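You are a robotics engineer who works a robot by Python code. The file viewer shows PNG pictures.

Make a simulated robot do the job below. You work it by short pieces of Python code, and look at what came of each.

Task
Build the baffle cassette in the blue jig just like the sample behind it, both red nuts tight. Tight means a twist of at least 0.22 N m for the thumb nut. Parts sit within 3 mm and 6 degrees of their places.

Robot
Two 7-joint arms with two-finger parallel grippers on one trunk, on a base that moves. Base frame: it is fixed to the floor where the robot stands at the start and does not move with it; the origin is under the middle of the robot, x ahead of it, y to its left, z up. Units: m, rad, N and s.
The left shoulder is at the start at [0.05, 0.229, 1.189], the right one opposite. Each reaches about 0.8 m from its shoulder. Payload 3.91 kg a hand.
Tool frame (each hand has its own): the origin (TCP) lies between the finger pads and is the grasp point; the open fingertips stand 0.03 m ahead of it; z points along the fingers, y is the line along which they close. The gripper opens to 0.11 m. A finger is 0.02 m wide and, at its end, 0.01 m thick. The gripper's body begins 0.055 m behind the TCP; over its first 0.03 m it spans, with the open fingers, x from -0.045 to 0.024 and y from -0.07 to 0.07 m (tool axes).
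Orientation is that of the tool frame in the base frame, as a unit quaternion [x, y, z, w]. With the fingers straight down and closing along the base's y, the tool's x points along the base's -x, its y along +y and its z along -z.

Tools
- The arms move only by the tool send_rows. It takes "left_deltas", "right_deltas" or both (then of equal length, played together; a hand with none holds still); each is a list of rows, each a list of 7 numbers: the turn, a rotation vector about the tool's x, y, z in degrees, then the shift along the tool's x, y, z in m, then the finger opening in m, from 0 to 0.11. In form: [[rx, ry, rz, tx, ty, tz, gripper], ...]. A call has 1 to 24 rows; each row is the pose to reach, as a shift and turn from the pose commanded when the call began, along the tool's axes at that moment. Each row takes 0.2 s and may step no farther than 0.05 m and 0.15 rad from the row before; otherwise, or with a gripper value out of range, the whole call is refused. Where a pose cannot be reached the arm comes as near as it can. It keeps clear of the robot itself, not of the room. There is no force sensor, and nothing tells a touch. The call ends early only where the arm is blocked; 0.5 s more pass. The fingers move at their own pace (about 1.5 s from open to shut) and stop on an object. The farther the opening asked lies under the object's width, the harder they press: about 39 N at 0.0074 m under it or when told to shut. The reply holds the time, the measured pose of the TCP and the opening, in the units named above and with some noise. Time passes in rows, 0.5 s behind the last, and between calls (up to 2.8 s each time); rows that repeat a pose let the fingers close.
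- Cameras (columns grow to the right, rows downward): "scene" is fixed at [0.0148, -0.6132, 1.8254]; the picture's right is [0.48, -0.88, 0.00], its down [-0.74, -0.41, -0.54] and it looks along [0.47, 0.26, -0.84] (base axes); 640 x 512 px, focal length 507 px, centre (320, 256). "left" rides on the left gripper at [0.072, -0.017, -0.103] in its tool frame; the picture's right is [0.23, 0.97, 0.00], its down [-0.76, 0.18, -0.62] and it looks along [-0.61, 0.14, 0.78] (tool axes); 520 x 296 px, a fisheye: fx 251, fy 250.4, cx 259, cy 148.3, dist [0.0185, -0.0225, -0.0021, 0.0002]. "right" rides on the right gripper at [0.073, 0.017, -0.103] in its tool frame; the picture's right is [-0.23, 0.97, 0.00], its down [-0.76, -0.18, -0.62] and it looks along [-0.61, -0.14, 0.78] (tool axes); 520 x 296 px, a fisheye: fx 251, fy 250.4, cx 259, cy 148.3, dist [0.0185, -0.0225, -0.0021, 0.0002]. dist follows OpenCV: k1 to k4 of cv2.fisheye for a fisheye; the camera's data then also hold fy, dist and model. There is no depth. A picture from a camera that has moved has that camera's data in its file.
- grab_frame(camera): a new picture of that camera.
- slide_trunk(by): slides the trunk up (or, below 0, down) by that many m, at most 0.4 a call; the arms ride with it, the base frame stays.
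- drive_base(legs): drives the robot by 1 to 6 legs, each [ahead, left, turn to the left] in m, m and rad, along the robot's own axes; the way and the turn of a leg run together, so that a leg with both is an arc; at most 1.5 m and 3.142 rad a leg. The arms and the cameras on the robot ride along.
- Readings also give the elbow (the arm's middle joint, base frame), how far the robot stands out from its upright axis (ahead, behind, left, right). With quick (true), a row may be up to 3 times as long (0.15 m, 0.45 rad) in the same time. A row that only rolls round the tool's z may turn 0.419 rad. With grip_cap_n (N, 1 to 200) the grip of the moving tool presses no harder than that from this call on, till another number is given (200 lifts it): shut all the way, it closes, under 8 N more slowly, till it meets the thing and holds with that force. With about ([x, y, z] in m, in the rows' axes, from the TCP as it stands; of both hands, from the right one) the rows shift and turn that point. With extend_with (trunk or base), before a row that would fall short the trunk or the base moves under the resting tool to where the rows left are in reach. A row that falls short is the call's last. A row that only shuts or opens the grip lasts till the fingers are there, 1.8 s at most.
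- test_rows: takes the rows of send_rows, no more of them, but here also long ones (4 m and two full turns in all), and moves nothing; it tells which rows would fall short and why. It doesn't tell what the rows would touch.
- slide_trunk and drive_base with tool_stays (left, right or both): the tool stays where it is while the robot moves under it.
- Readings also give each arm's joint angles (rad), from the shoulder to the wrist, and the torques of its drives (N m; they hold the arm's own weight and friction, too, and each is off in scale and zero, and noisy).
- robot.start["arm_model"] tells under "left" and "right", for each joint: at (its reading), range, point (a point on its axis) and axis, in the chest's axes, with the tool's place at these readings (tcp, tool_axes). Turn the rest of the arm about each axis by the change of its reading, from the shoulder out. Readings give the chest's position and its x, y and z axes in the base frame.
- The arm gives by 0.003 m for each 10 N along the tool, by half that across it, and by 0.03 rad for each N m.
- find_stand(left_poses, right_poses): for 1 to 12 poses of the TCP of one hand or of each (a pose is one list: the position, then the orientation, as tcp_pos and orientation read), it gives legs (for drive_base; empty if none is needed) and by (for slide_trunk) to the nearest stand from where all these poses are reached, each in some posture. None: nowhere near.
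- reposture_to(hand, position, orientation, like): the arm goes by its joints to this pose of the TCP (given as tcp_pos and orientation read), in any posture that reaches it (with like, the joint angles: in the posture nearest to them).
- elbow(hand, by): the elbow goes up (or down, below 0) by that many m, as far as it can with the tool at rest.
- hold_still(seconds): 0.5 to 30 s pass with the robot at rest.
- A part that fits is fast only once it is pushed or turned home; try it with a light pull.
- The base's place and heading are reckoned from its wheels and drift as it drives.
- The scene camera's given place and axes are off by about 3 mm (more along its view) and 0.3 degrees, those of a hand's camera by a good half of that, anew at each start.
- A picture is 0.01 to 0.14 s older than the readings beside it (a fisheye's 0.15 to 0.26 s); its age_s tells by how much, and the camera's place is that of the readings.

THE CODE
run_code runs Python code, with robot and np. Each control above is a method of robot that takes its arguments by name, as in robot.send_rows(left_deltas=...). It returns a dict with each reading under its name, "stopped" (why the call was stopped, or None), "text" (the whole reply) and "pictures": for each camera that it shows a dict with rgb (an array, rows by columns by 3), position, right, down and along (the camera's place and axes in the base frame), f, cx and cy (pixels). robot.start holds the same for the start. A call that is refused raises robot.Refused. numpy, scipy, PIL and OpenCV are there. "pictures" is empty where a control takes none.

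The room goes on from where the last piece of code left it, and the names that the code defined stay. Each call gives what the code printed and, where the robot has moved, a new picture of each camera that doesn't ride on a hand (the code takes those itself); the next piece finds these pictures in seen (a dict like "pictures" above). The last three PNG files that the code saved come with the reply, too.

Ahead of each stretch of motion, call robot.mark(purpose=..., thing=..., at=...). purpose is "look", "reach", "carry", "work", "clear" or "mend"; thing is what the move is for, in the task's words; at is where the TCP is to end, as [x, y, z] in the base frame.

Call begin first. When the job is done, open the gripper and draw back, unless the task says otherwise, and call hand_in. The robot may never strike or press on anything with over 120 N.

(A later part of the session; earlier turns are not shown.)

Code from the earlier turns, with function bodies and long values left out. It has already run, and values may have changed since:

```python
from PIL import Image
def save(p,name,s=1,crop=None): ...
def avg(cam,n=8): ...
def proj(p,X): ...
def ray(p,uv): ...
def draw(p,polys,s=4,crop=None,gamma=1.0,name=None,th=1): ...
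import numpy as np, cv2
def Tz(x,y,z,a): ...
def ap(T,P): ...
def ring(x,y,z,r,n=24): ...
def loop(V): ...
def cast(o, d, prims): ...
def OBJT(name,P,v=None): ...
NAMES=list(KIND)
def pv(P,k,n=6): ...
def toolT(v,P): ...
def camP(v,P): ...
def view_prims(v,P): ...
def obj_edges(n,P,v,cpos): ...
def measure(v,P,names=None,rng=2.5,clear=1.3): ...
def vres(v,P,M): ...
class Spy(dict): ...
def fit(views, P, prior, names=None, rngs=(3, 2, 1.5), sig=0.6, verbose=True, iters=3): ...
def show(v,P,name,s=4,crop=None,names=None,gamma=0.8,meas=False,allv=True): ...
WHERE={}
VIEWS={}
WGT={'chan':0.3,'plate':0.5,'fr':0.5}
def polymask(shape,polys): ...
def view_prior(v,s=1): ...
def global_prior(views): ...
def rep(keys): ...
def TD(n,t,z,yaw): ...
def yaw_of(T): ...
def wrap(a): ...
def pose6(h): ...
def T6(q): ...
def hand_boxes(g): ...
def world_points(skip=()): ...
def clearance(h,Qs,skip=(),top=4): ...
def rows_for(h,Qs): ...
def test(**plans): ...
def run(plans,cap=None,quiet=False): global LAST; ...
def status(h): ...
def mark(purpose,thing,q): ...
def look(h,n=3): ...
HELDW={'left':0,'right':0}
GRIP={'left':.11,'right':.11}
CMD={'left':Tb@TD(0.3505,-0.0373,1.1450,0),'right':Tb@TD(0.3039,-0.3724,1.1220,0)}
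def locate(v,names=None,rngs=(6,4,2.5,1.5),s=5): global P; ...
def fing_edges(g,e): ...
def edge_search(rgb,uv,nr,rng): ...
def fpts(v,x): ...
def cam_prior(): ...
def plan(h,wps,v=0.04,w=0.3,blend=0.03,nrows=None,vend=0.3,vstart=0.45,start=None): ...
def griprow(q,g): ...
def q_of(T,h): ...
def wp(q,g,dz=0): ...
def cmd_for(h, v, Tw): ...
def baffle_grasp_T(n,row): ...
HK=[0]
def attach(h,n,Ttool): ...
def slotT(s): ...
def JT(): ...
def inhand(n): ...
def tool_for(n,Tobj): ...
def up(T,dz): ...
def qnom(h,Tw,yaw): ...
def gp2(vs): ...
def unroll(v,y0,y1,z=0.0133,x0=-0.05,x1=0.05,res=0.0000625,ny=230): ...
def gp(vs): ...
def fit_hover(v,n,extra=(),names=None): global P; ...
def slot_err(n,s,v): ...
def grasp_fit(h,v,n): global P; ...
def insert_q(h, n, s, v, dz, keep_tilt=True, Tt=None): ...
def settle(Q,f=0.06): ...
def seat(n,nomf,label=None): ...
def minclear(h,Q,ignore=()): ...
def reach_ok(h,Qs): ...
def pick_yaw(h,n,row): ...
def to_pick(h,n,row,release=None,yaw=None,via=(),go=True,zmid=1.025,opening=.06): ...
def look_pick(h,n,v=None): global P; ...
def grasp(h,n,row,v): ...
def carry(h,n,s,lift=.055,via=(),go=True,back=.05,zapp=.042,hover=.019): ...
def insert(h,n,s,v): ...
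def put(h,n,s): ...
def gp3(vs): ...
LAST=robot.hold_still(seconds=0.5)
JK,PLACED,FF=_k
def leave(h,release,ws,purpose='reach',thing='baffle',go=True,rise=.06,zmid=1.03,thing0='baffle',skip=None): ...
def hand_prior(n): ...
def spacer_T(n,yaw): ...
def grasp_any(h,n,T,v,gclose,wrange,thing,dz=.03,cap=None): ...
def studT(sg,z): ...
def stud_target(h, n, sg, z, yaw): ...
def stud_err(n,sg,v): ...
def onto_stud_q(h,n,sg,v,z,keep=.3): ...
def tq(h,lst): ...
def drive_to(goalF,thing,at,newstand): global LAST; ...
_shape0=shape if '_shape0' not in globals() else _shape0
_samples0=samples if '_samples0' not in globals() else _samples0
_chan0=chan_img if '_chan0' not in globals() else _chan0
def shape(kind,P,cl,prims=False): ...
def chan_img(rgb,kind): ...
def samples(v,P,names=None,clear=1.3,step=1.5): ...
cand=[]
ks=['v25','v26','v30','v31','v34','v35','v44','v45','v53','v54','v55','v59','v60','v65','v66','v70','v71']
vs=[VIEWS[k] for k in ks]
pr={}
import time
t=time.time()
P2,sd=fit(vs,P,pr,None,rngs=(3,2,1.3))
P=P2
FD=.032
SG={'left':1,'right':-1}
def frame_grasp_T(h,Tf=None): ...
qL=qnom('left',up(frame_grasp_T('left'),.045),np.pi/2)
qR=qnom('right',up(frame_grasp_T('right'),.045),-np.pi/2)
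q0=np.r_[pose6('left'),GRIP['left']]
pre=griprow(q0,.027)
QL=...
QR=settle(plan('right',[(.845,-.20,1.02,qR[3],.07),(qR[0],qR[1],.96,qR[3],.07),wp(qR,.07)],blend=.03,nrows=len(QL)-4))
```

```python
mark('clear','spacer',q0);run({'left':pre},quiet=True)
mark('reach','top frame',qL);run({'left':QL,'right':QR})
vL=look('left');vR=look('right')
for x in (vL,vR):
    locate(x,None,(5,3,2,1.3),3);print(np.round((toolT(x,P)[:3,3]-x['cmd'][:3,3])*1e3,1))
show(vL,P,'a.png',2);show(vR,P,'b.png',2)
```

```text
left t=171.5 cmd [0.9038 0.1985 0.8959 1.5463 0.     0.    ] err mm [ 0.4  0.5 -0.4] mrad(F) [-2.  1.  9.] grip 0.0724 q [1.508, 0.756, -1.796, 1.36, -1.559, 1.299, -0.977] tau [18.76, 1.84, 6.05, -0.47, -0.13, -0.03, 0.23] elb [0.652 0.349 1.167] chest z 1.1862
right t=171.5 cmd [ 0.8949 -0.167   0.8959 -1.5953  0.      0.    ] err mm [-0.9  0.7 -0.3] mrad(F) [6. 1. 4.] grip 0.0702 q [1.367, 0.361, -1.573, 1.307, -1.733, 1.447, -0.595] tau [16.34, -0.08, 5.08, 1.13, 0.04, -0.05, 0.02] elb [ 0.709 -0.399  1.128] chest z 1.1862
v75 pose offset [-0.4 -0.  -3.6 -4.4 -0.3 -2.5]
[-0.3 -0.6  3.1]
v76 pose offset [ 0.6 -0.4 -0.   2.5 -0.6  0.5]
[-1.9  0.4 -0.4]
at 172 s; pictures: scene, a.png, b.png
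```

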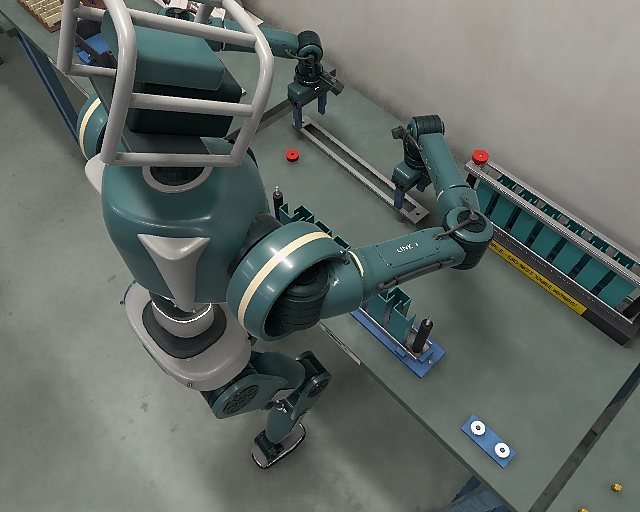

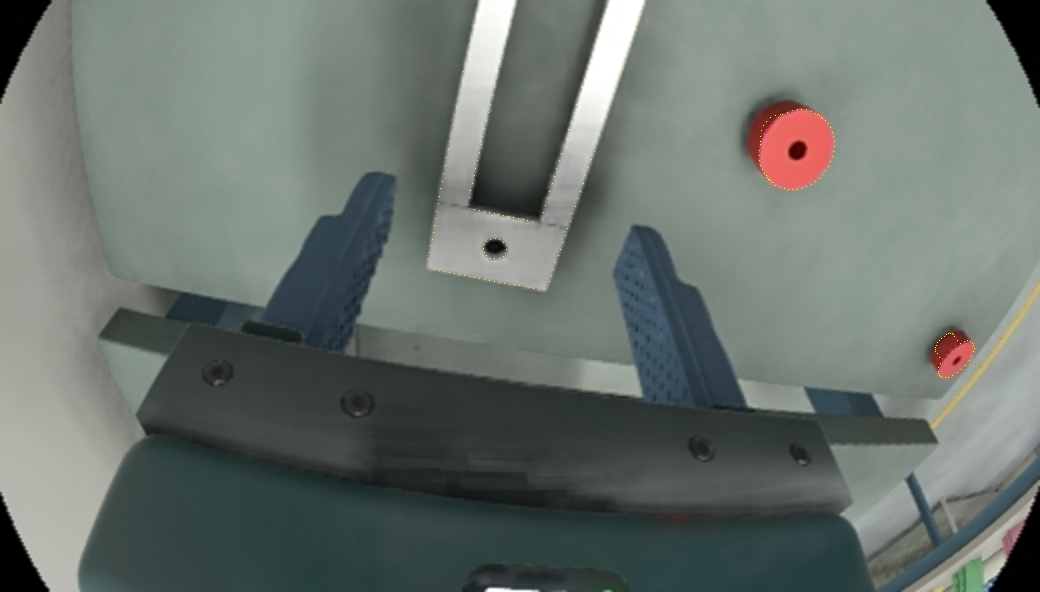

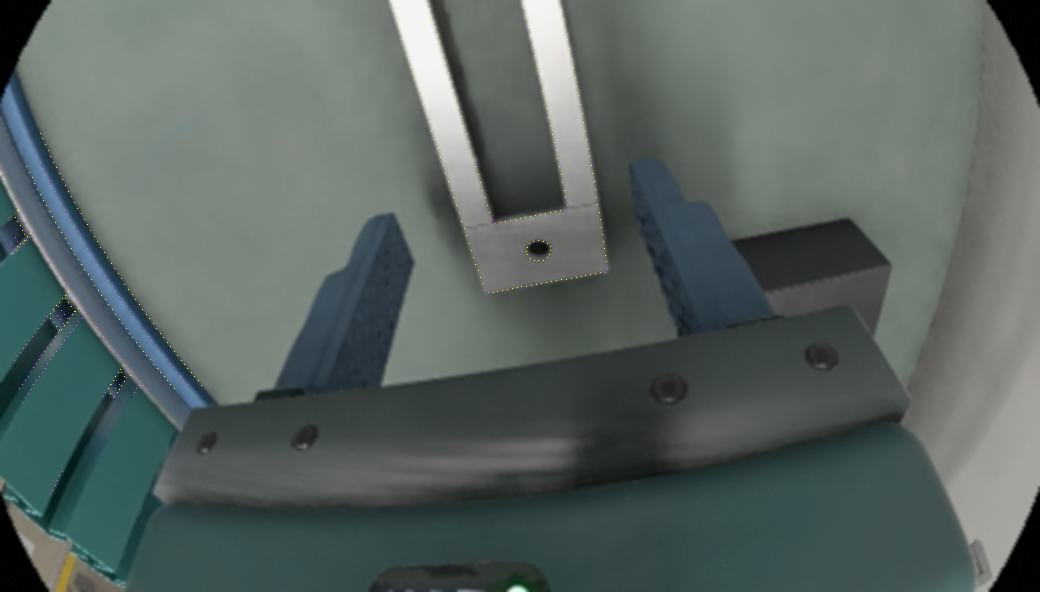

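```python
vL['cmd'][2,3]+=.0024
pl={}
for h,x in(('left',vL),('right',vR)):
    q=cmd_for(h,x,frame_grasp_T(h));q[4:6]=np.clip(q[4:6]*.5,-.006,.006);g=GRIP[h];print(h,np.round((q-pose6(h))*1e3,1))
    Q=plan(h,[wp(q,g,.025),wp(q,g)],v=.022,blend=.012,nrows=4);print(len(Q),minclear(h,Q));reach_ok(h,Q);pl[h]=np.r_[Q,griprow(Q,.044)]
mark('reach','top frame',pl['left'][-1]);run(pl)
vL=look('left');vR=look('right')
for x in (vL,vR):
    locate(x,None,(4,3,2,1.3),3);print(np.round((toolT(x,P)[:3,3]-x['cmd'][:3,3])*1e3,1))
show(vL,P,'a.png',3,(130,0,390,220));show(vR,P,'b.png',3,(130,0,390,220))
```

```text
left [ -0.4  -0.7 -45.7 -10.8   0.6  -2.3]
4 [('finger', 'fr', 10.1, 2), ('finger', 'n2', 45.6, 3), ('body', 'n2', 70.0, 3)]
right [  1.2  -1.7 -44.6  -3.8  -2.5  -1.7]
4 [('finger', 'fr', 7.7, 2), ('body', 'sample', 27.5, 3), ('finger', 'sample', 47.9, 3)]
left t=173.7 cmd [ 0.9034  0.1979  0.8502  1.5355  0.0006 -0.0023] err mm [0.3 2.  0.7] mrad(F) [2. 3. 8.] grip 0.0517 q [1.422, 0.717, -1.81, 1.295, -1.592, 1.218, -1.002] tau [19.3, 1.64, 5.95, -1.34, -0.17, 0.24, 0.06] elb [0.66  0.34  1.144] chest z 1.1862
right t=173.7 cmd [ 0.8961 -0.1687  0.8512 -1.5991 -0.0025 -0.0017] err mm [0.2 1.9 0.2] mrad(F) [1. 3. 1.] grip 0.0519 q [1.3, 0.333, -1.606, 1.237, -1.777, 1.374, -0.616] tau [16.37, -0.59, 5.25, 0.69, 0.04, 0.07, 0.01] elb [ 0.703 -0.387  1.103] chest z 1.1862
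v77 pose offset [ 1.   0.3  0.2 -4.4  0.3 -0.6]
[-0.5 -1.2  0.4]
v78 pose offset [ 0.6 -1.4  0.6 -1.7 -0.  -0.7]
[-2.2  0.7  0.4]
at 174 s; pictures: scene, a.png, b.png
```

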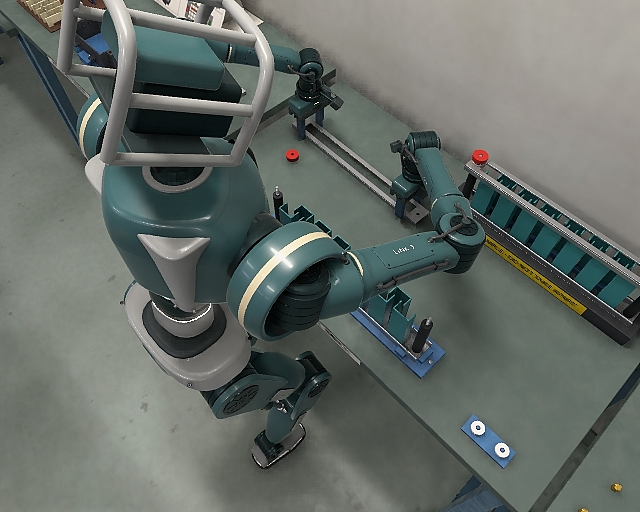

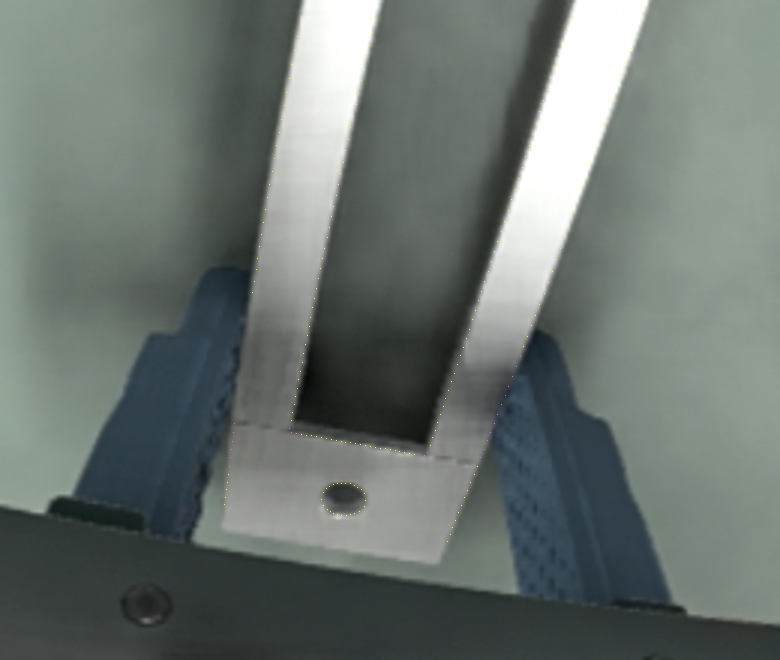

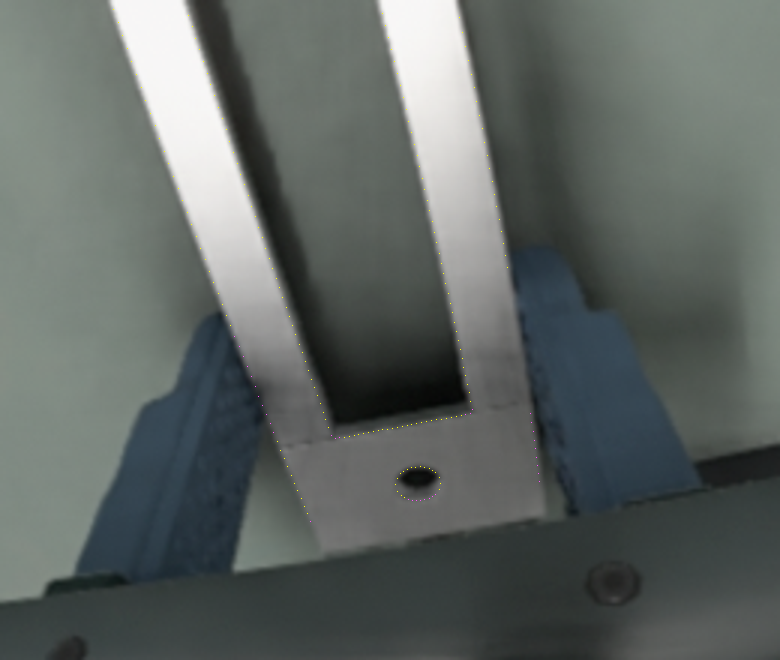

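```python
FRW={}
for h,x in(('left',vL),('right',vR)):
    HK[0]+=1;key='H%d_'%HK[0]
    for i in range(6):P[key+str(i)]=0.
    Tin=np.linalg.inv(toolT(x,P))@OBJT('fr',P,x);FRW[h]=('hand',h,key,Tin);HELDW[h]=.0518
    print(h,np.round(Tin[:3,3]*1e3,1),np.round(Tin[:3,:3]*1e3,1).tolist())
def lookfr(h,n=3):
    WHERE['fr']=FRW[h];return look(h,n)
def fr_rows(f0,F,ff=None):
    # F: rows of frame poses (n,t,z,yaw); both hands ride rigidly with it
    out={}
    for h in SG:
        Q=[]
        for k,f in enumerate(F):
            q=q_of(Tz(*f[:4])@np.linalg.inv(Tz(*f0[:4]))@CMD[h],h)
            if ff: q[:3]+=np.array(ff[h])*(k+1)/len(F)
            Q.append(np.r_[q,GRIP[h]])
        out[h]=np.array(Q)
    return out
J=JT();f0=np.array([P['frx'],P['fry'],P['zt'],P['fra'],0,0,0]);zt=P['zt'];Ja=P['Ja']
ws=[(f0[0],f0[1],zt+.05,f0[3],0),(.77,-.10,zt+.185,-.01,0),(J[0,3],J[1,3],zt+.185,Ja,0),(J[0,3],J[1,3],zt+.154,Ja,0)]
F=settle(plan('left',ws,v=.032,blend=.025,start=f0,vend=.2));print(np.round(F[:,:4],4))
pl=fr_rows(f0,F,{'left':(-.0025,.0011,-.0015),'right':(-.0024,.0002,-.0015)})
for h in SG:
    WHERE['fr']=FRW[h];print(h,minclear(h,pl[h]));reach_ok(h,pl[h]);print(np.round(pl[h][-1],4))
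print(robot.test_rows(left_deltas=rows_for('left',pl['left']),right_deltas=rows_for('right',pl['right']))['text'][:400])
```

```text
left [182.3  -0.7  30.9] [[-2.5, -1000.0, -3.2], [-1000.0, 2.4, 3.8], [-3.8, 3.2, -1000.0]]
right [182.6   0.   32.2] [[1.9, 1000.0, -1.9], [1000.0, -1.9, 0.6], [0.6, -1.9, -1000.0]]
[[ 0.8986  0.0145  0.833  -0.0241]
 [ 0.896   0.0121  0.8633 -0.0239]
 [ 0.8817 -0.0006  0.8869 -0.0223]
 [ 0.8635 -0.0168  0.9059 -0.0203]
 [ 0.8454 -0.0329  0.9249 -0.0183]
 [ 0.8273 -0.049   0.944  -0.0163]
 [ 0.8092 -0.0651  0.963  -0.0143]
 [ 0.7911 -0.0813  0.982  -0.0123]
 [ 0.7717 -0.0982  0.9987 -0.0102]
 [ 0.7483 -0.1172  1.0041 -0.008 ]
 [ 0.7241 -0.1363  1.0041 -0.0058]
 [ 0.7    -0.1555  1.0041 -0.0035]
 [ 0.6758 -0.1746  1.0041 -0.0013]
 [ 0.6517 -0.1937  1.0041  0.0009]
 [ 0.6285 -0.2121  0.9983  0.0031]
 [ 0.6255 -0.2145  0.9793  0.0034]
 [ 0.6255 -0.2145  0.9735  0.0034]
 [ 0.6255 -0.2145  0.9731  0.0034]]
left [('held', 'studs', 5.6, 17), ('held', 'a', 19.6, 17), ('held', 'c', 19.7, 17)]
[ 0.6227 -0.0299  1.0027  1.563   0.0006 -0.0023  0.044 ]
right [('held', 'studs', 5.6, 17), ('body', 'sample', 17.4, 2), ('held', 'b', 19.3, 17)]
[ 0.6256 -0.3974  1.0037 -1.5716 -0.0025 -0.0017  0.044 ]
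every row is in reach
at 174 s; pictures: scene
```

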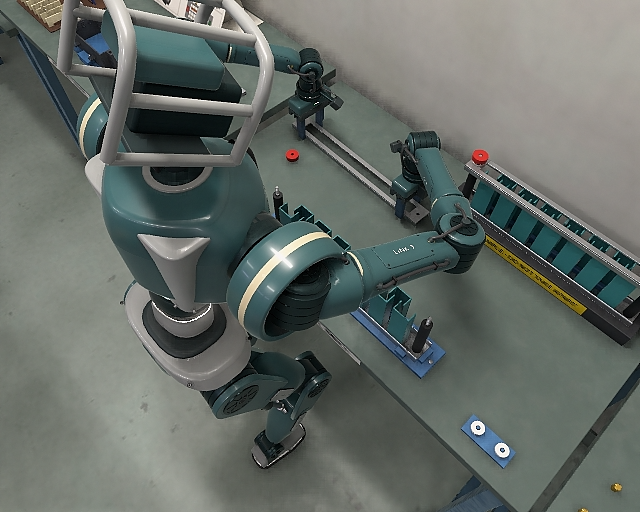

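```python
ws=[(f0[0],f0[1],zt+.04,f0[3],0),(f0[0]-.055,f0[1]-.005,zt+.10,-.021,0),(.76,-.09,zt+.185,-.01,0),(J[0,3],J[1,3],zt+.185,Ja,0),(J[0,3],J[1,3],zt+.154,Ja,0)]
F=settle(plan('left',ws,v=.032,blend=.025,start=f0,vend=.2))
pl=fr_rows(f0,F,{'left':(-.0025,.0011,-.0015),'right':(-.0024,.0002,-.0015)})
for h in SG:
    WHERE['fr']=FRW[h];c=minclear(h,pl[h]);print(h,len(F),c);reach_ok(h,pl[h]);assert c[1][2]>18
mark('carry','top frame',pl['left'][-1]);run(pl)
vL=lookfr('left');vR=lookfr('right')
save(vL['p'],'a.png',2);save(vR['p'],'b.png',2)
```

```text
left 18 [('held', 'studs', 5.6, 17), ('held', 'a', 19.6, 17), ('held', 'c', 19.7, 17)]
right 18 [('held', 'studs', 5.6, 17), ('held', 'b', 19.3, 17), ('held', 'm', 19.4, 17)]
left t=177.5 cmd [ 0.6227 -0.0299  1.0027  1.563   0.0006 -0.0023] err mm [ 0.3 -1.1  0.7] mrad(F) [ 3.  4. 10.] grip 0.0517 q [1.778, 0.405, -1.703, 2.337, -1.464, 1.408, 0.344] tau [13.63, -0.3, 6.73, -0.47, -0.04, -0.59, -0.67] elb [0.704 0.252 1.241] chest z 1.1828
right t=177.5 cmd [ 0.6256 -0.3974  1.0037 -1.5716 -0.0025 -0.0017] err mm [-0.2  0.4  1.1] mrad(F) [2. 5. 3.] grip 0.0519 q [1.445, 1.614, -1.393, 2.506, -1.524, 1.6, -0.682] tau [4.95, -0.54, 4.9, 0.26, 0.09, -0.78, 0.07] elb [ 0.422 -0.618  1.185] chest z 1.1828
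at 178 s; pictures: scene, a.png, b.png
```

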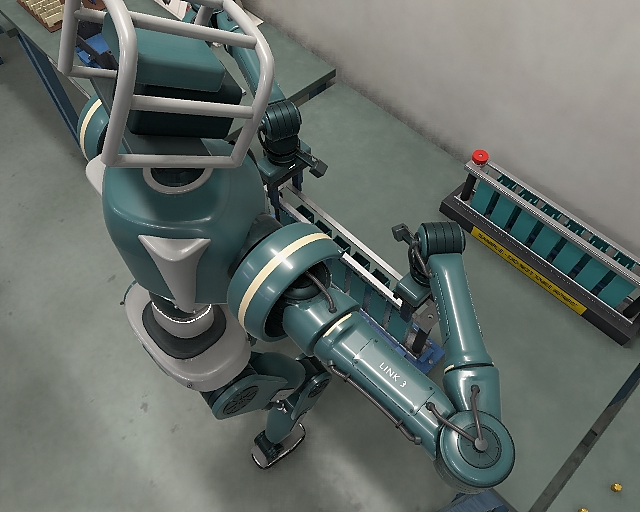

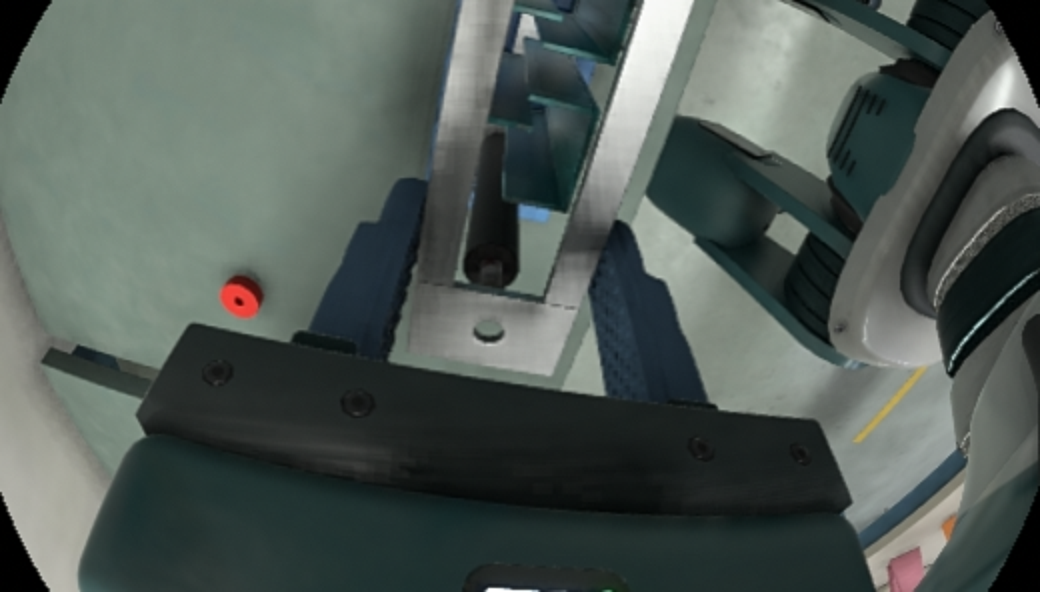

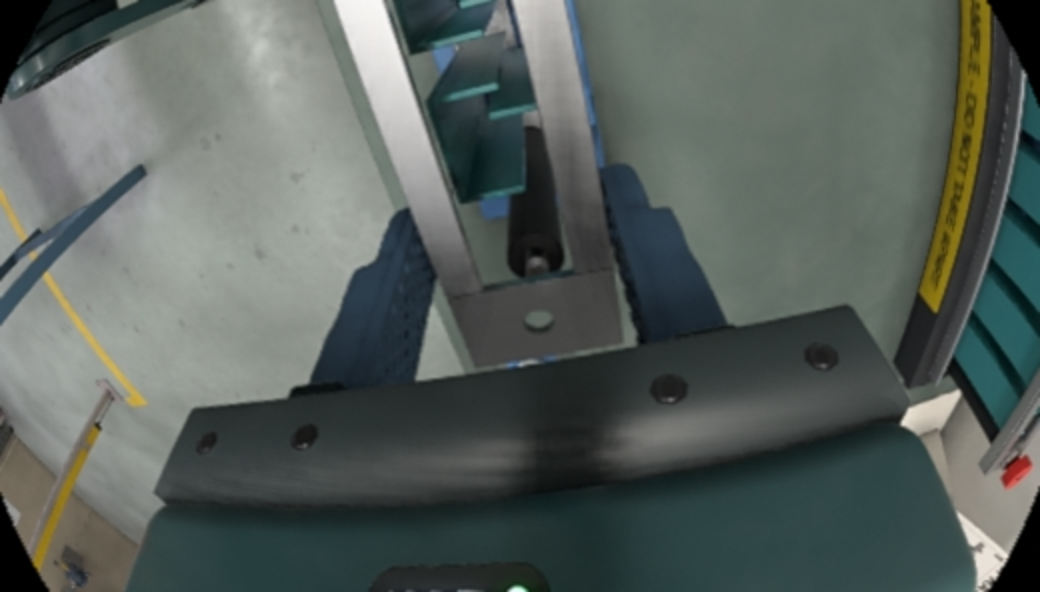

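```python
ks=['v51','v52','v58','v62','v63','v64','v68','v69','v72','v73','v74']
print([(k,VIEWS[k]['hand'],np.round(VIEWS[k]['cmd'][:3,3],3).tolist()) for k in ['v49','v50','v51','v52','v53']])
vs=[VIEWS[k] for k in ks]+[vL,vR]
pr={}
for x in vs:
    pr.update({x['id']+'_%d'%i:(0,(0.002 if i<3 else 0.003)) for i in range(6)})
    for n,w in x['where'].items():
        if w and w[0]=='jig':
            k=w[1]; pr.update({k+'0':(0,.0008),k+'1':(0,.0008),k+'5':(0,.02)})
        if w and w[0]=='hand' and w[1]==x['hand']:
            k=w[2]; pr.update({k+'0':(0,.001),k+'1':(0,.0005),k+'2':(0,.0006),k+'3':(0,.004),k+'4':(0,.004),k+'5':(0,.004)})
pr.update({'Jx':(P['Jx'],.0003),'Jy':(P['Jy'],.0003),'Ja':(P['Ja'],.001)})
P2,sd=fit(vs,P,pr,None,rngs=(4,2.5,1.5))
for n,s in PLACED.items():
    k=WHERE[n][1];print(n,s,np.round(pv(P2,k)[[0,1,5]]*1e3,1),end='; ')
print()
def hole_err(h,x,P):
    T=np.linalg.inv(Tz(P['Jx'],P['Jy'],P['zt'],P['Ja']))@OBJT('fr',P,x)
    e=ap(T,[0,SG[h]*P['fhY'],P['fH']-P['fT']])-[0,SG[h]*P['sY'],P['sZ']];o=ap(T,[0,-SG[h]*P['fhY'],P['fH']-P['fT']])-[0,-SG[h]*P['sY'],P['sZ']]
    print(h,'hole - stud tip mm',np.round(e*1e3,2),'other',np.round(o*1e3,1),'roll mrad %.1f'%(T[0,2]*1e3),'view',np.round(pv(P,x['id']+'_')*1e3,1),'in hand',np.round(pv(P,FRW[h][2])*1e3,1),'true-cmd',np.round((toolT(x,P)[:3,3]-x['cmd'][:3,3])*1e3,1));return e
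hole_err('left',vL,P2);hole_err('right',vR,P2)
show(vL,P2,'a.png',5,(180,0,350,200));show(vR,P2,'b.png',5,(170,0,340,200))
```

```text
[('v49', 'right', [0.781, -0.035, 0.946]), ('v50', 'right', [0.626, -0.429, 1.111]), ('v51', 'right', [0.625, -0.43, 1.097]), ('v52', 'right', [0.625, -0.429, 0.96]), ('v53', 'right', [0.956, -0.205, 1.06])]
v51 1246 med|r| 0.13; v52 1136 med|r| 0.13; v58 1294 med|r| 0.14; v62 1351 med|r| 0.13; v63 1320 med|r| 0.13; v64 647 med|r| 0.14; v68 1513 med|r| 0.15; v69 1492 med|r| 0.15; v72 1213 med|r| 0.15; v73 1216 med|r| 0.13; v74 1104 med|r| 0.14; v79 466 med|r| 0.20; v80 421 med|r| 0.16; 
g F5 [-0.1  0.5  0.2]; f F6 [-0.3 -0.1  1.4]; i F7 [-0.4  0.6  0.5]; h B5 [ 0.  -0.4  1.9]; j B6 [ 0.2 -0.6 -5.3]; c F1 [-0.2 -0.3 -1. ]; b F2 [-0.3  0.4 -2.4]; d F4 [-0.2  0.1 -3.2]; a B1 [-0.5 -0.5 -0.4]; k B4 [-0.6 -0.4  6.3]; s1 studR [-0.   0.9  0.2]; m F3 [-0.3  0.6 -5.7]; l B3 [-0.6 -0.5  6.2]; e B2 [ 0.2 -0.5  7.5]; s2 studL [ 0.4  0.2 -0. ]; 
left hole - stud tip mm [-0.25  0.5   8.26] other [-0.8  0.8  8.5] roll mrad -0.5 view [-1.  -1.4 -1.6 -3.9  0.3  0.4] in hand [ 0.  -0.  -0.2  1.7  3.4  2.3] true-cmd [ 1.5 -1.5  2.3]
right hole - stud tip mm [-0.08  0.6   8.41] other [0.2 0.3 8.3] roll mrad 2.0 view [ 2.1  1.5 -1.4 -0.3 -0.   0.1] in hand [-0.1 -0.1  0.3 -0.5 -1.8  1.4] true-cmd [0.  1.2 2.9]
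at 178 s; pictures: a.png, b.png
```

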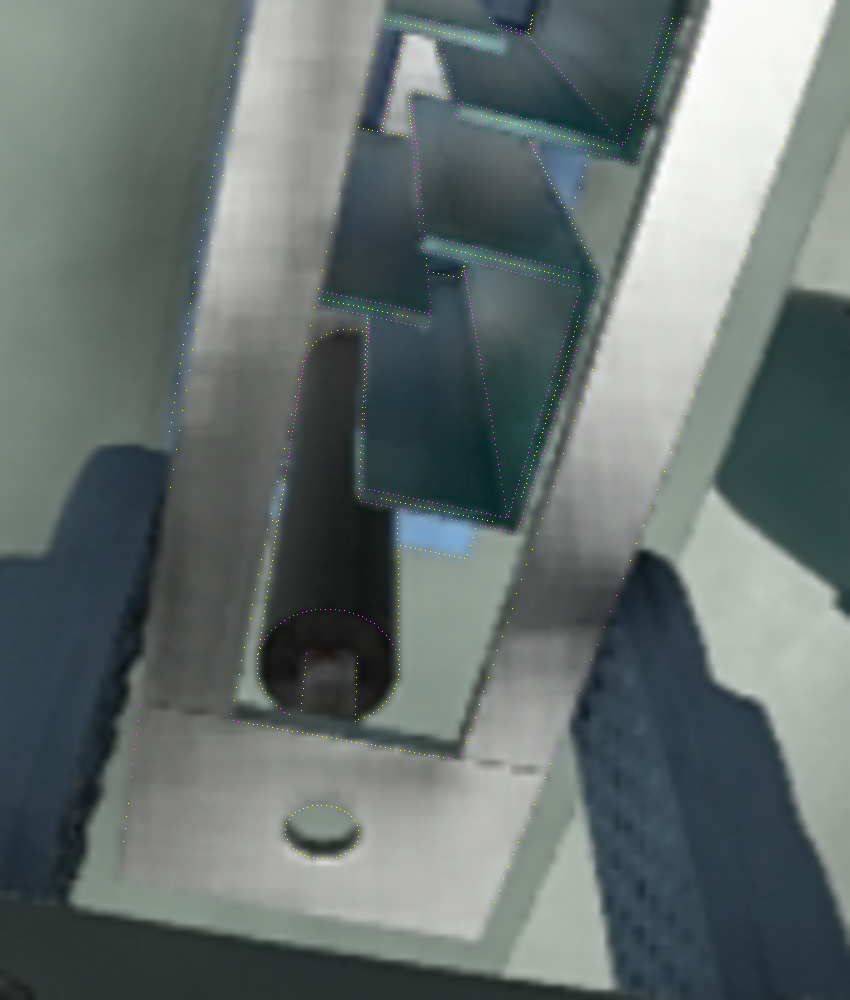

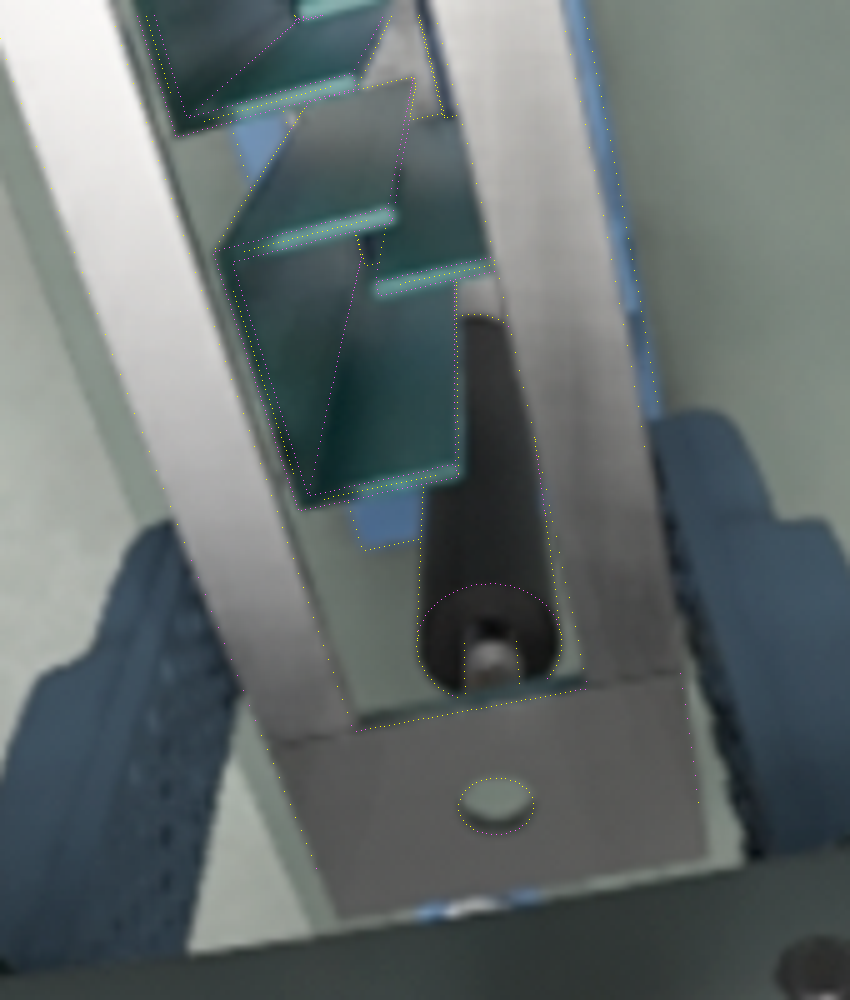

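```python
P=P2
f0=np.zeros(4);F=np.array([[.0002,-.00055,dz,0] for dz in(-.004,-.009,-.0135,-.015,-.0153)])
pl=fr_rows(f0,F)
for h in SG: reach_ok(h,pl[h])
mark('carry','top frame',pl['left'][-1]);run(pl)
def fr_check():
    global P,vL,vR
    vL=lookfr('left');vR=lookfr('right');pr={}
    for h,x in(('left',vL),('right',vR)):
        pr.update(view_prior(x,3));k=FRW[h][2];pr.update({k+str(i):(P[k+str(i)],s) for i,s in enumerate((.0007,.0005,.0006,.004,.004,.004))})
    P,_=fit([vL,vR],P,pr,None,rngs=(4,2.5,1.5))
    e=hole_err('left',vL,P),hole_err('right',vR,P)
    a=show(vL,P,None,4,(180,40,350,200));b=show(vR,P,None,4,(170,40,340,200));Image.fromarray(np.concatenate([a,b],1)).save('a.png');return e
fr_check()
```

```text
left t=179.0 cmd [ 0.6229 -0.0304  0.9874  1.563   0.0006 -0.0023] err mm [ 1.7 -0.3 -0.1] mrad(F) [7. 6. 5.] grip 0.0517 q [1.747, 0.398, -1.738, 2.332, -1.518, 1.393, 0.344] tau [13.72, 0.98, 6.52, 0.18, -0.05, -0.28, -0.73] elb [0.708 0.251 1.235] chest z 1.1828
right t=179.0 cmd [ 0.6258 -0.398   0.9884 -1.5716 -0.0025 -0.0017] err mm [ 0.1 -1.3  0.1] mrad(F) [ 2.  5. -4.] grip 0.0519 q [1.405, 1.618, -1.424, 2.506, -1.581, 1.553, -0.681] tau [5.46, 0.28, 4.7, 0.62, -0.17, -0.28, -0.03] elb [ 0.423 -0.618  1.182] chest z 1.1828
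v81 403 med|r| 0.26; v82 397 med|r| 0.17; 
left hole - stud tip mm [  0.22   0.66 -13.1 ] other [ -2.8   0.9 -13.3] roll mrad -5.4 view [-1.4 -0.1  3.5  0.5 -0.6  1. ] in hand [-0.1 -0.  -0.1  3.4  4.8  2.6] true-cmd [ 1.5 -1.  -3.7]
right hole - stud tip mm [-0.2  -0.2  -8.79] other [ 0.8 -0.5 -8.5] roll mrad 0.9 view [ 2.8  0.7 -0.8 -1.1  0.7 -2.1] in hand [-0.2 -0.1  0.4 -1.  -2.2  0.8] true-cmd [-0.3  1.   1.1]
at 179 s; pictures: scene, a.png
```

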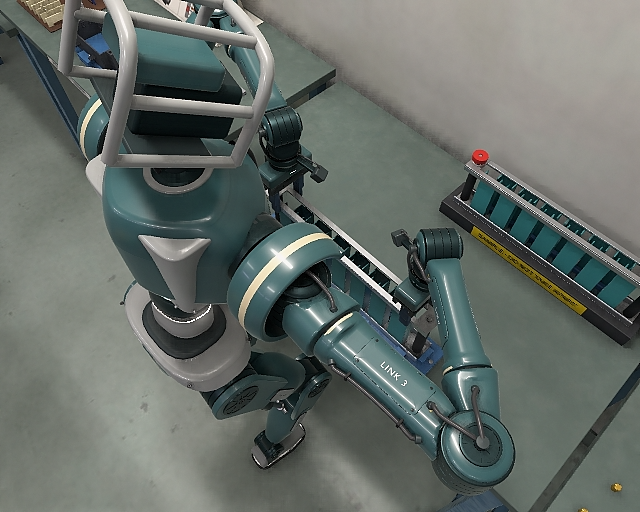

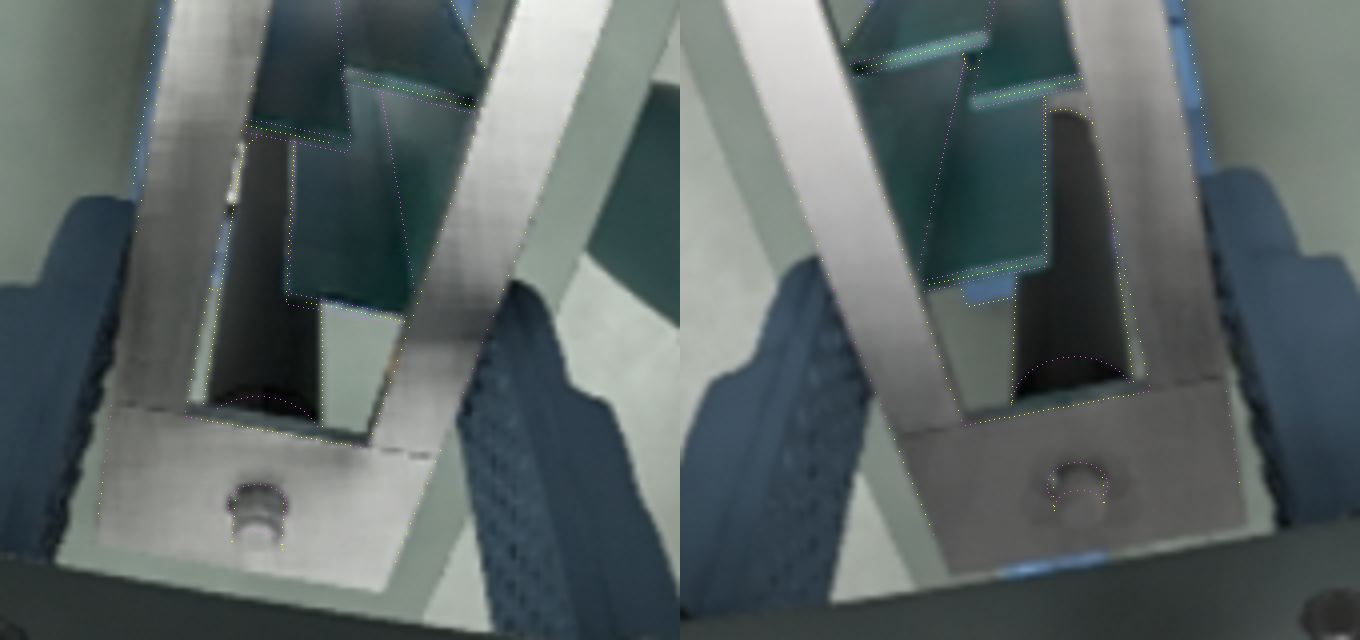

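```python
t0={h:np.array(LAST[h+'_joint torques']) for h in SG}
for h in SG:
    k=FRW[h][2]
    for i in range(6):P[k+str(i)]=0.
F=np.array([[0,0,dz,0] for dz in(-.003,-.006,-.009,-.012,-.015,-.0155)])
pl=fr_rows(np.zeros(4),F)
for h in SG: reach_ok(h,pl[h])
mark('carry','top frame',pl['left'][-1]);run(pl)
for h in SG: print(h,np.round(np.array(LAST[h+'_joint torques'])-t0[h],2))
fr_check()
```

```text
left t=180.3 cmd [ 0.6229 -0.0304  0.9719  1.563   0.0006 -0.0023] err mm [1.3 0.5 5. ] mrad(F) [11.  1.  7.] grip 0.0517 q [1.724, 0.389, -1.766, 2.327, -1.555, 1.388, 0.351] tau [10.26, -0.55, 4.92, 0.04, -0.24, -0.83, -0.62] elb [0.709 0.251 1.224] chest z 1.183
right t=180.3 cmd [ 0.6258 -0.398   0.9729 -1.5716 -0.0025 -0.0017] err mm [1.3 0.  1.8] mrad(F) [11.  0.  0.] grip 0.0517 q [1.365, 1.62, -1.457, 2.501, -1.634, 1.501, -0.686] tau [3.51, 0.84, 4.21, 1.2, -0.34, -0.31, -0.04] elb [ 0.423 -0.618  1.182] chest z 1.183
left [-3.46 -1.53 -1.6  -0.14 -0.19 -0.55  0.11]
right [-1.95  0.56 -0.49  0.58 -0.17 -0.03 -0.01]
v83 401 med|r| 0.23; v84 424 med|r| 0.17; 
left hole - stud tip mm [  0.96   0.81 -20.21] other [ -1.4   1.1 -23.7] roll mrad -5.5 view [-0.6 -0.7  0.2 -1.9 -0.1  1.5] in hand [-0.1 -0.1 -0.1  1.5  1.8  3.2] true-cmd [ 2.2 -1.   4.5]
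right hole - stud tip mm [  0.29   0.39 -23.48] other [ -0.    0.1 -19.4] roll mrad -1.7 view [ 2.4  0.7  0.2 -1.   0.8 -2.6] in hand [-0.2 -0.   0.4 -0.5 -1.4 -0.3] true-cmd [-0.   1.4  2.2]
at 180 s; pictures: scene, a.png
```

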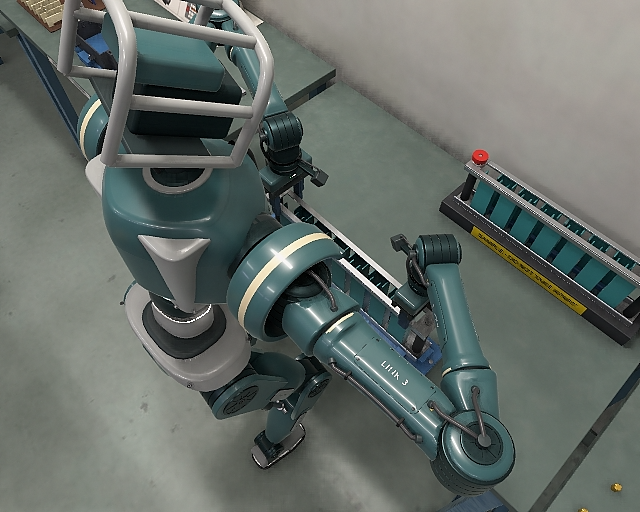

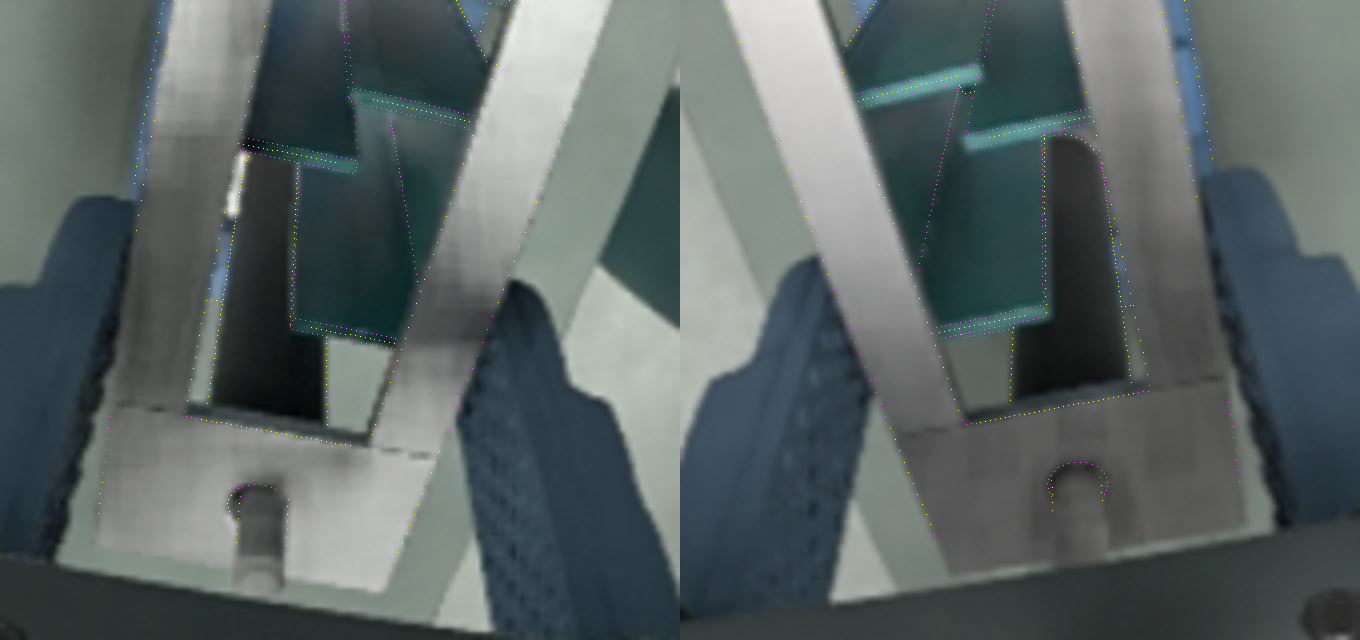

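```python
def cropg(p,crop,s,g=.55): return draw(p,[],s,crop,g)
a=np.concatenate([cropg(VIEWS[k]['p'],(215,105,285,195),6) for k in('v79','v81','v83')],1)
b=np.concatenate([cropg(VIEWS[k]['p'],(232,100,302,190),6) for k in('v80','v82','v84')],1)
Image.fromarray(np.concatenate([a,b],0)).save('a.png')
ps=avg('scene',8);save(ps,'b.png',5,(260,160,470,380))
save(VIEWS['v74']['p'],'c.png',8,(215,100,300,185))
```

```text
at 180 s; pictures: a.png, b.png, c.png
```

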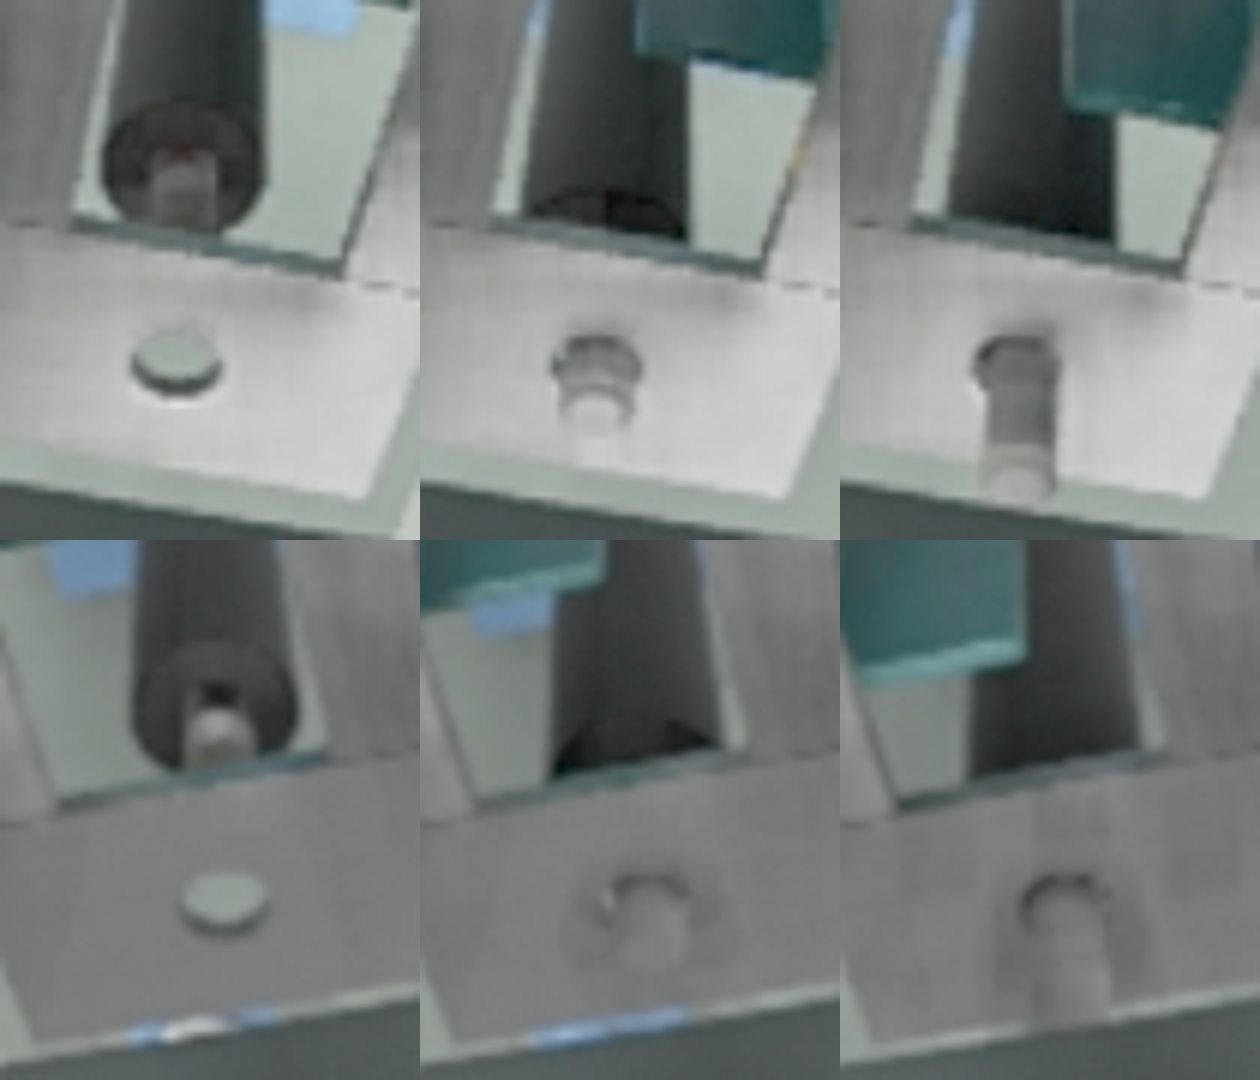

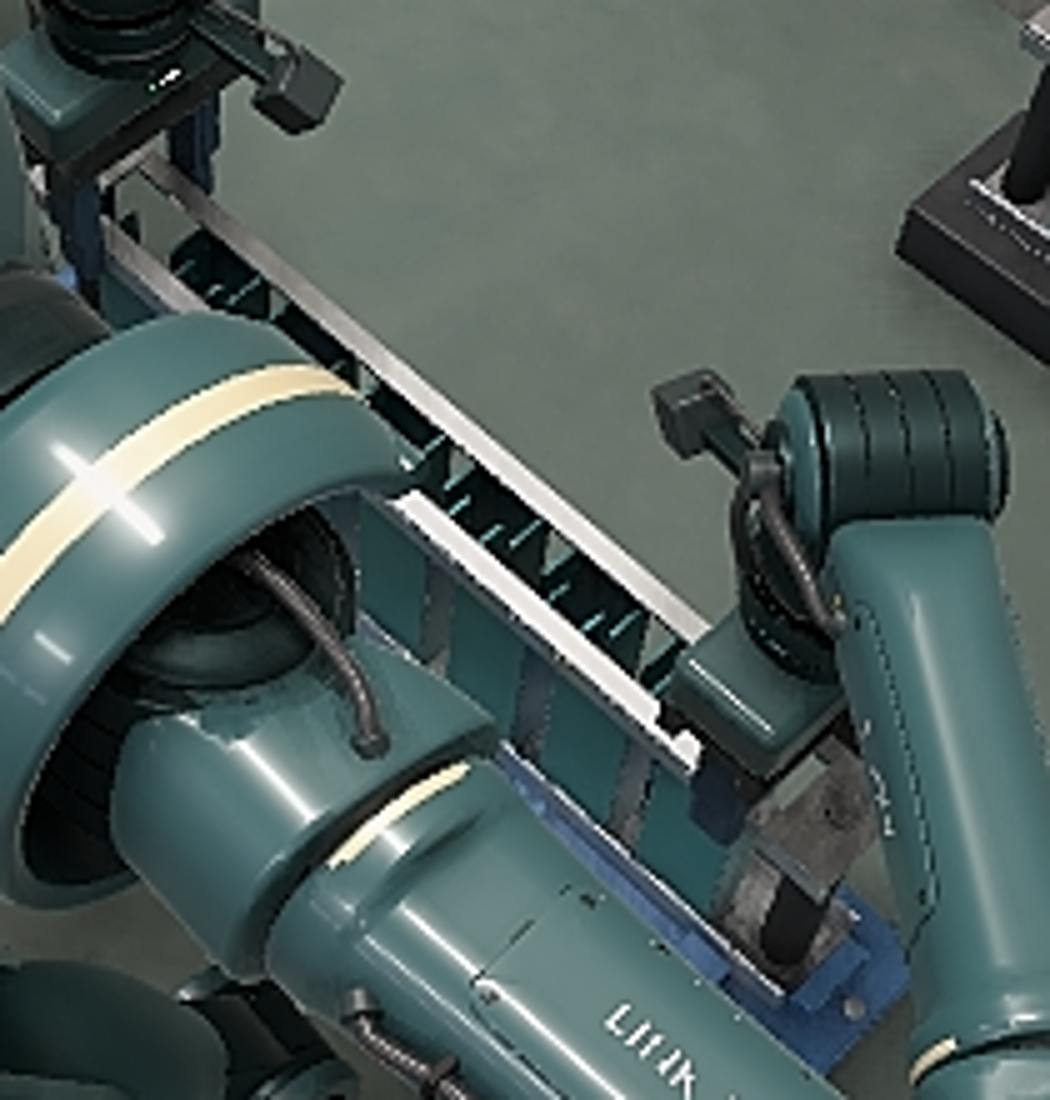

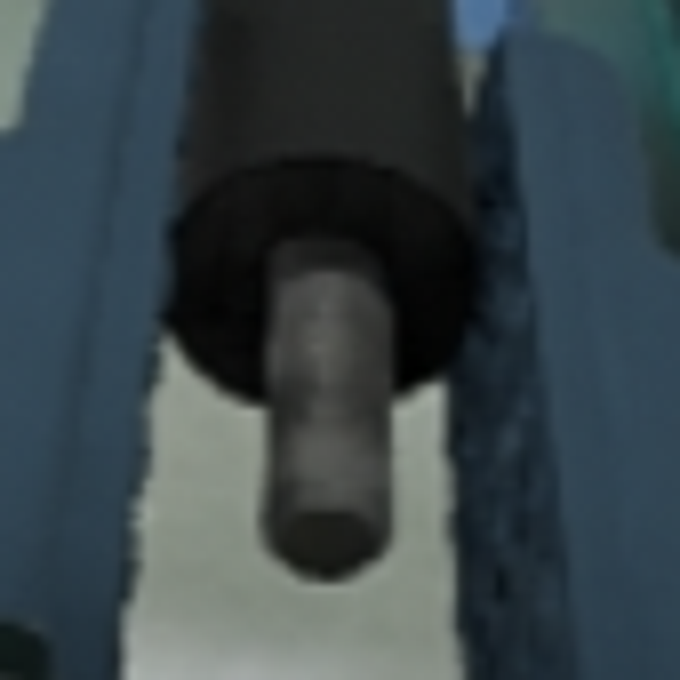

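```python
ks=['v58','v62','v63','v64','v67','v68','v69','v72','v73','v74','v79','v80']
vs=[VIEWS[k] for k in ks];pr={}
for x in vs:
    pr.update({x['id']+'_%d'%i:(0,(0.002 if i<3 else 0.003)) for i in range(6)})
    for n,w in x['where'].items():
        if w and w[0]=='jig':
            k=w[1]; pr.update({k+'0':(0,.001),k+'1':(0,.001),k+'5':(0,.02),k+'2':(0,.002),k+'3':(0,.01),k+'4':(0,.01)})
        if w and w[0]=='hand' and w[1]==x['hand']:
            k=w[2]; pr.update({k+'0':(0,.001),k+'1':(0,.0005),k+'2':(0,.0006),k+'3':(0,.004),k+'4':(0,.004),k+'5':(0,.004)})
P3,sd=fit(vs,P,pr,None,rngs=(4,2.5,1.5))
for n,s in sorted(PLACED.items(),key=lambda a:a[1]):
    k=WHERE[n][1];T=np.linalg.inv(JT())@OBJT(n,P3);top=ap(T,[[-P['bD']/2,u*P['bW']/2,P['bH']] for u in(1,-1)])
    print(n,s,np.round(pv(P3,k)*1e3,1),'sd z %.1f'%(sd[k+'2']*1e3),'web top corners x,z',np.round(top[:,0]*1e3,1),np.round(top[:,2]*1e3,1))
show(VIEWS['v74'],P3,'a.png',4,(260,40,520,240));save(VIEWS['v64']['p'],'b.png',6,(400,0,520,200));save(VIEWS['v59']['p'],'c.png',8,(420,10,520,130))
```

```text
v58 1283 med|r| 0.14; v62 1347 med|r| 0.12; v63 1311 med|r| 0.13; v64 645 med|r| 0.16; v67 1498 med|r| 0.14; v68 1512 med|r| 0.15; v69 1492 med|r| 0.14; v72 1206 med|r| 0.14; v73 1212 med|r| 0.13; v74 1103 med|r| 0.14; v79 490 med|r| 0.31; v80 448 med|r| 0.17; 
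a B1 [-0.6 -0.7 -0.1 -1.7  1.1  1.5] sd z 0.1 web top corners x,z [21.5 21.4] [132.6 132.7]
e B2 [ 0.  -0.5 -0.1  0.8  2.7  5.8] sd z 0.3 web top corners x,z [20.8 20.5] [132.7 132.6]
l B3 [-0.4  0.  -0.1  5.  -1.2  4.9] sd z 0.2 web top corners x,z [21.6 21.4] [132.7 132.5]
k B4 [-0.6 -0.4 -0.2 -0.9  0.6  6.5] sd z 0.2 web top corners x,z [21.6 21.4] [132.5 132.5]
h B5 [-0.1 -0.3 -0.2  0.6  1.5  7. ] sd z 0.2 web top corners x,z [21.  20.8] [132.5 132.5]
j B6 [ 0.1 -0.4 -0.3  0.4  2.1 -6.8] sd z 0.2 web top corners x,z [20.5 20.8] [132.5 132.5]
c F1 [-0.1 -0.  -0.1  2.5 -2.  -1.9] sd z 0.1 web top corners x,z [-21.3 -21.4] [132.6 132.5]
b F2 [-0.1  0.4 -0.2  0.4 -2.3 -5.6] sd z 0.1 web top corners x,z [-21.3 -21.5] [132.5 132.5]
m F3 [-0.4  0.8 -0.2  2.6  0.2 -5.8] sd z 0.1 web top corners x,z [-21.3 -21.5] [132.6 132.5]
d F4 [-0.2  0.2 -0.2  1.1 -1.1 -4.8] sd z 0.1 web top corners x,z [-21.2 -21.4] [132.5 132.5]
g F5 [-0.1  0.5 -0.2  1.3 -0.1 -0.6] sd z 0.1 web top corners x,z [-21.1 -21.2] [132.6 132.5]
f F6 [-0.2 -0.5 -0.2 -2.5 -1.8  1. ] sd z 0.1 web top corners x,z [-21.4 -21.4] [132.5 132.6]
i F7 [-0.4  0.2 -0.1 -1.9 -0.6 -1.2] sd z 0.2 web top corners x,z [-21.5 -21.5] [132.5 132.6]
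s2 studL [ 0.   0.1 -3.5  1.2  5.6 -0.1] sd z 1.0 web top corners x,z [-10.8 -10.8] [129.3 129.2]
s1 studR [-0.1  0.6 -0.4 -1.3  0.1  0.1] sd z 0.2 web top corners x,z [-11.6 -11.6] [132.3 132.3]
at 180 s; pictures: a.png, b.png, c.png
```

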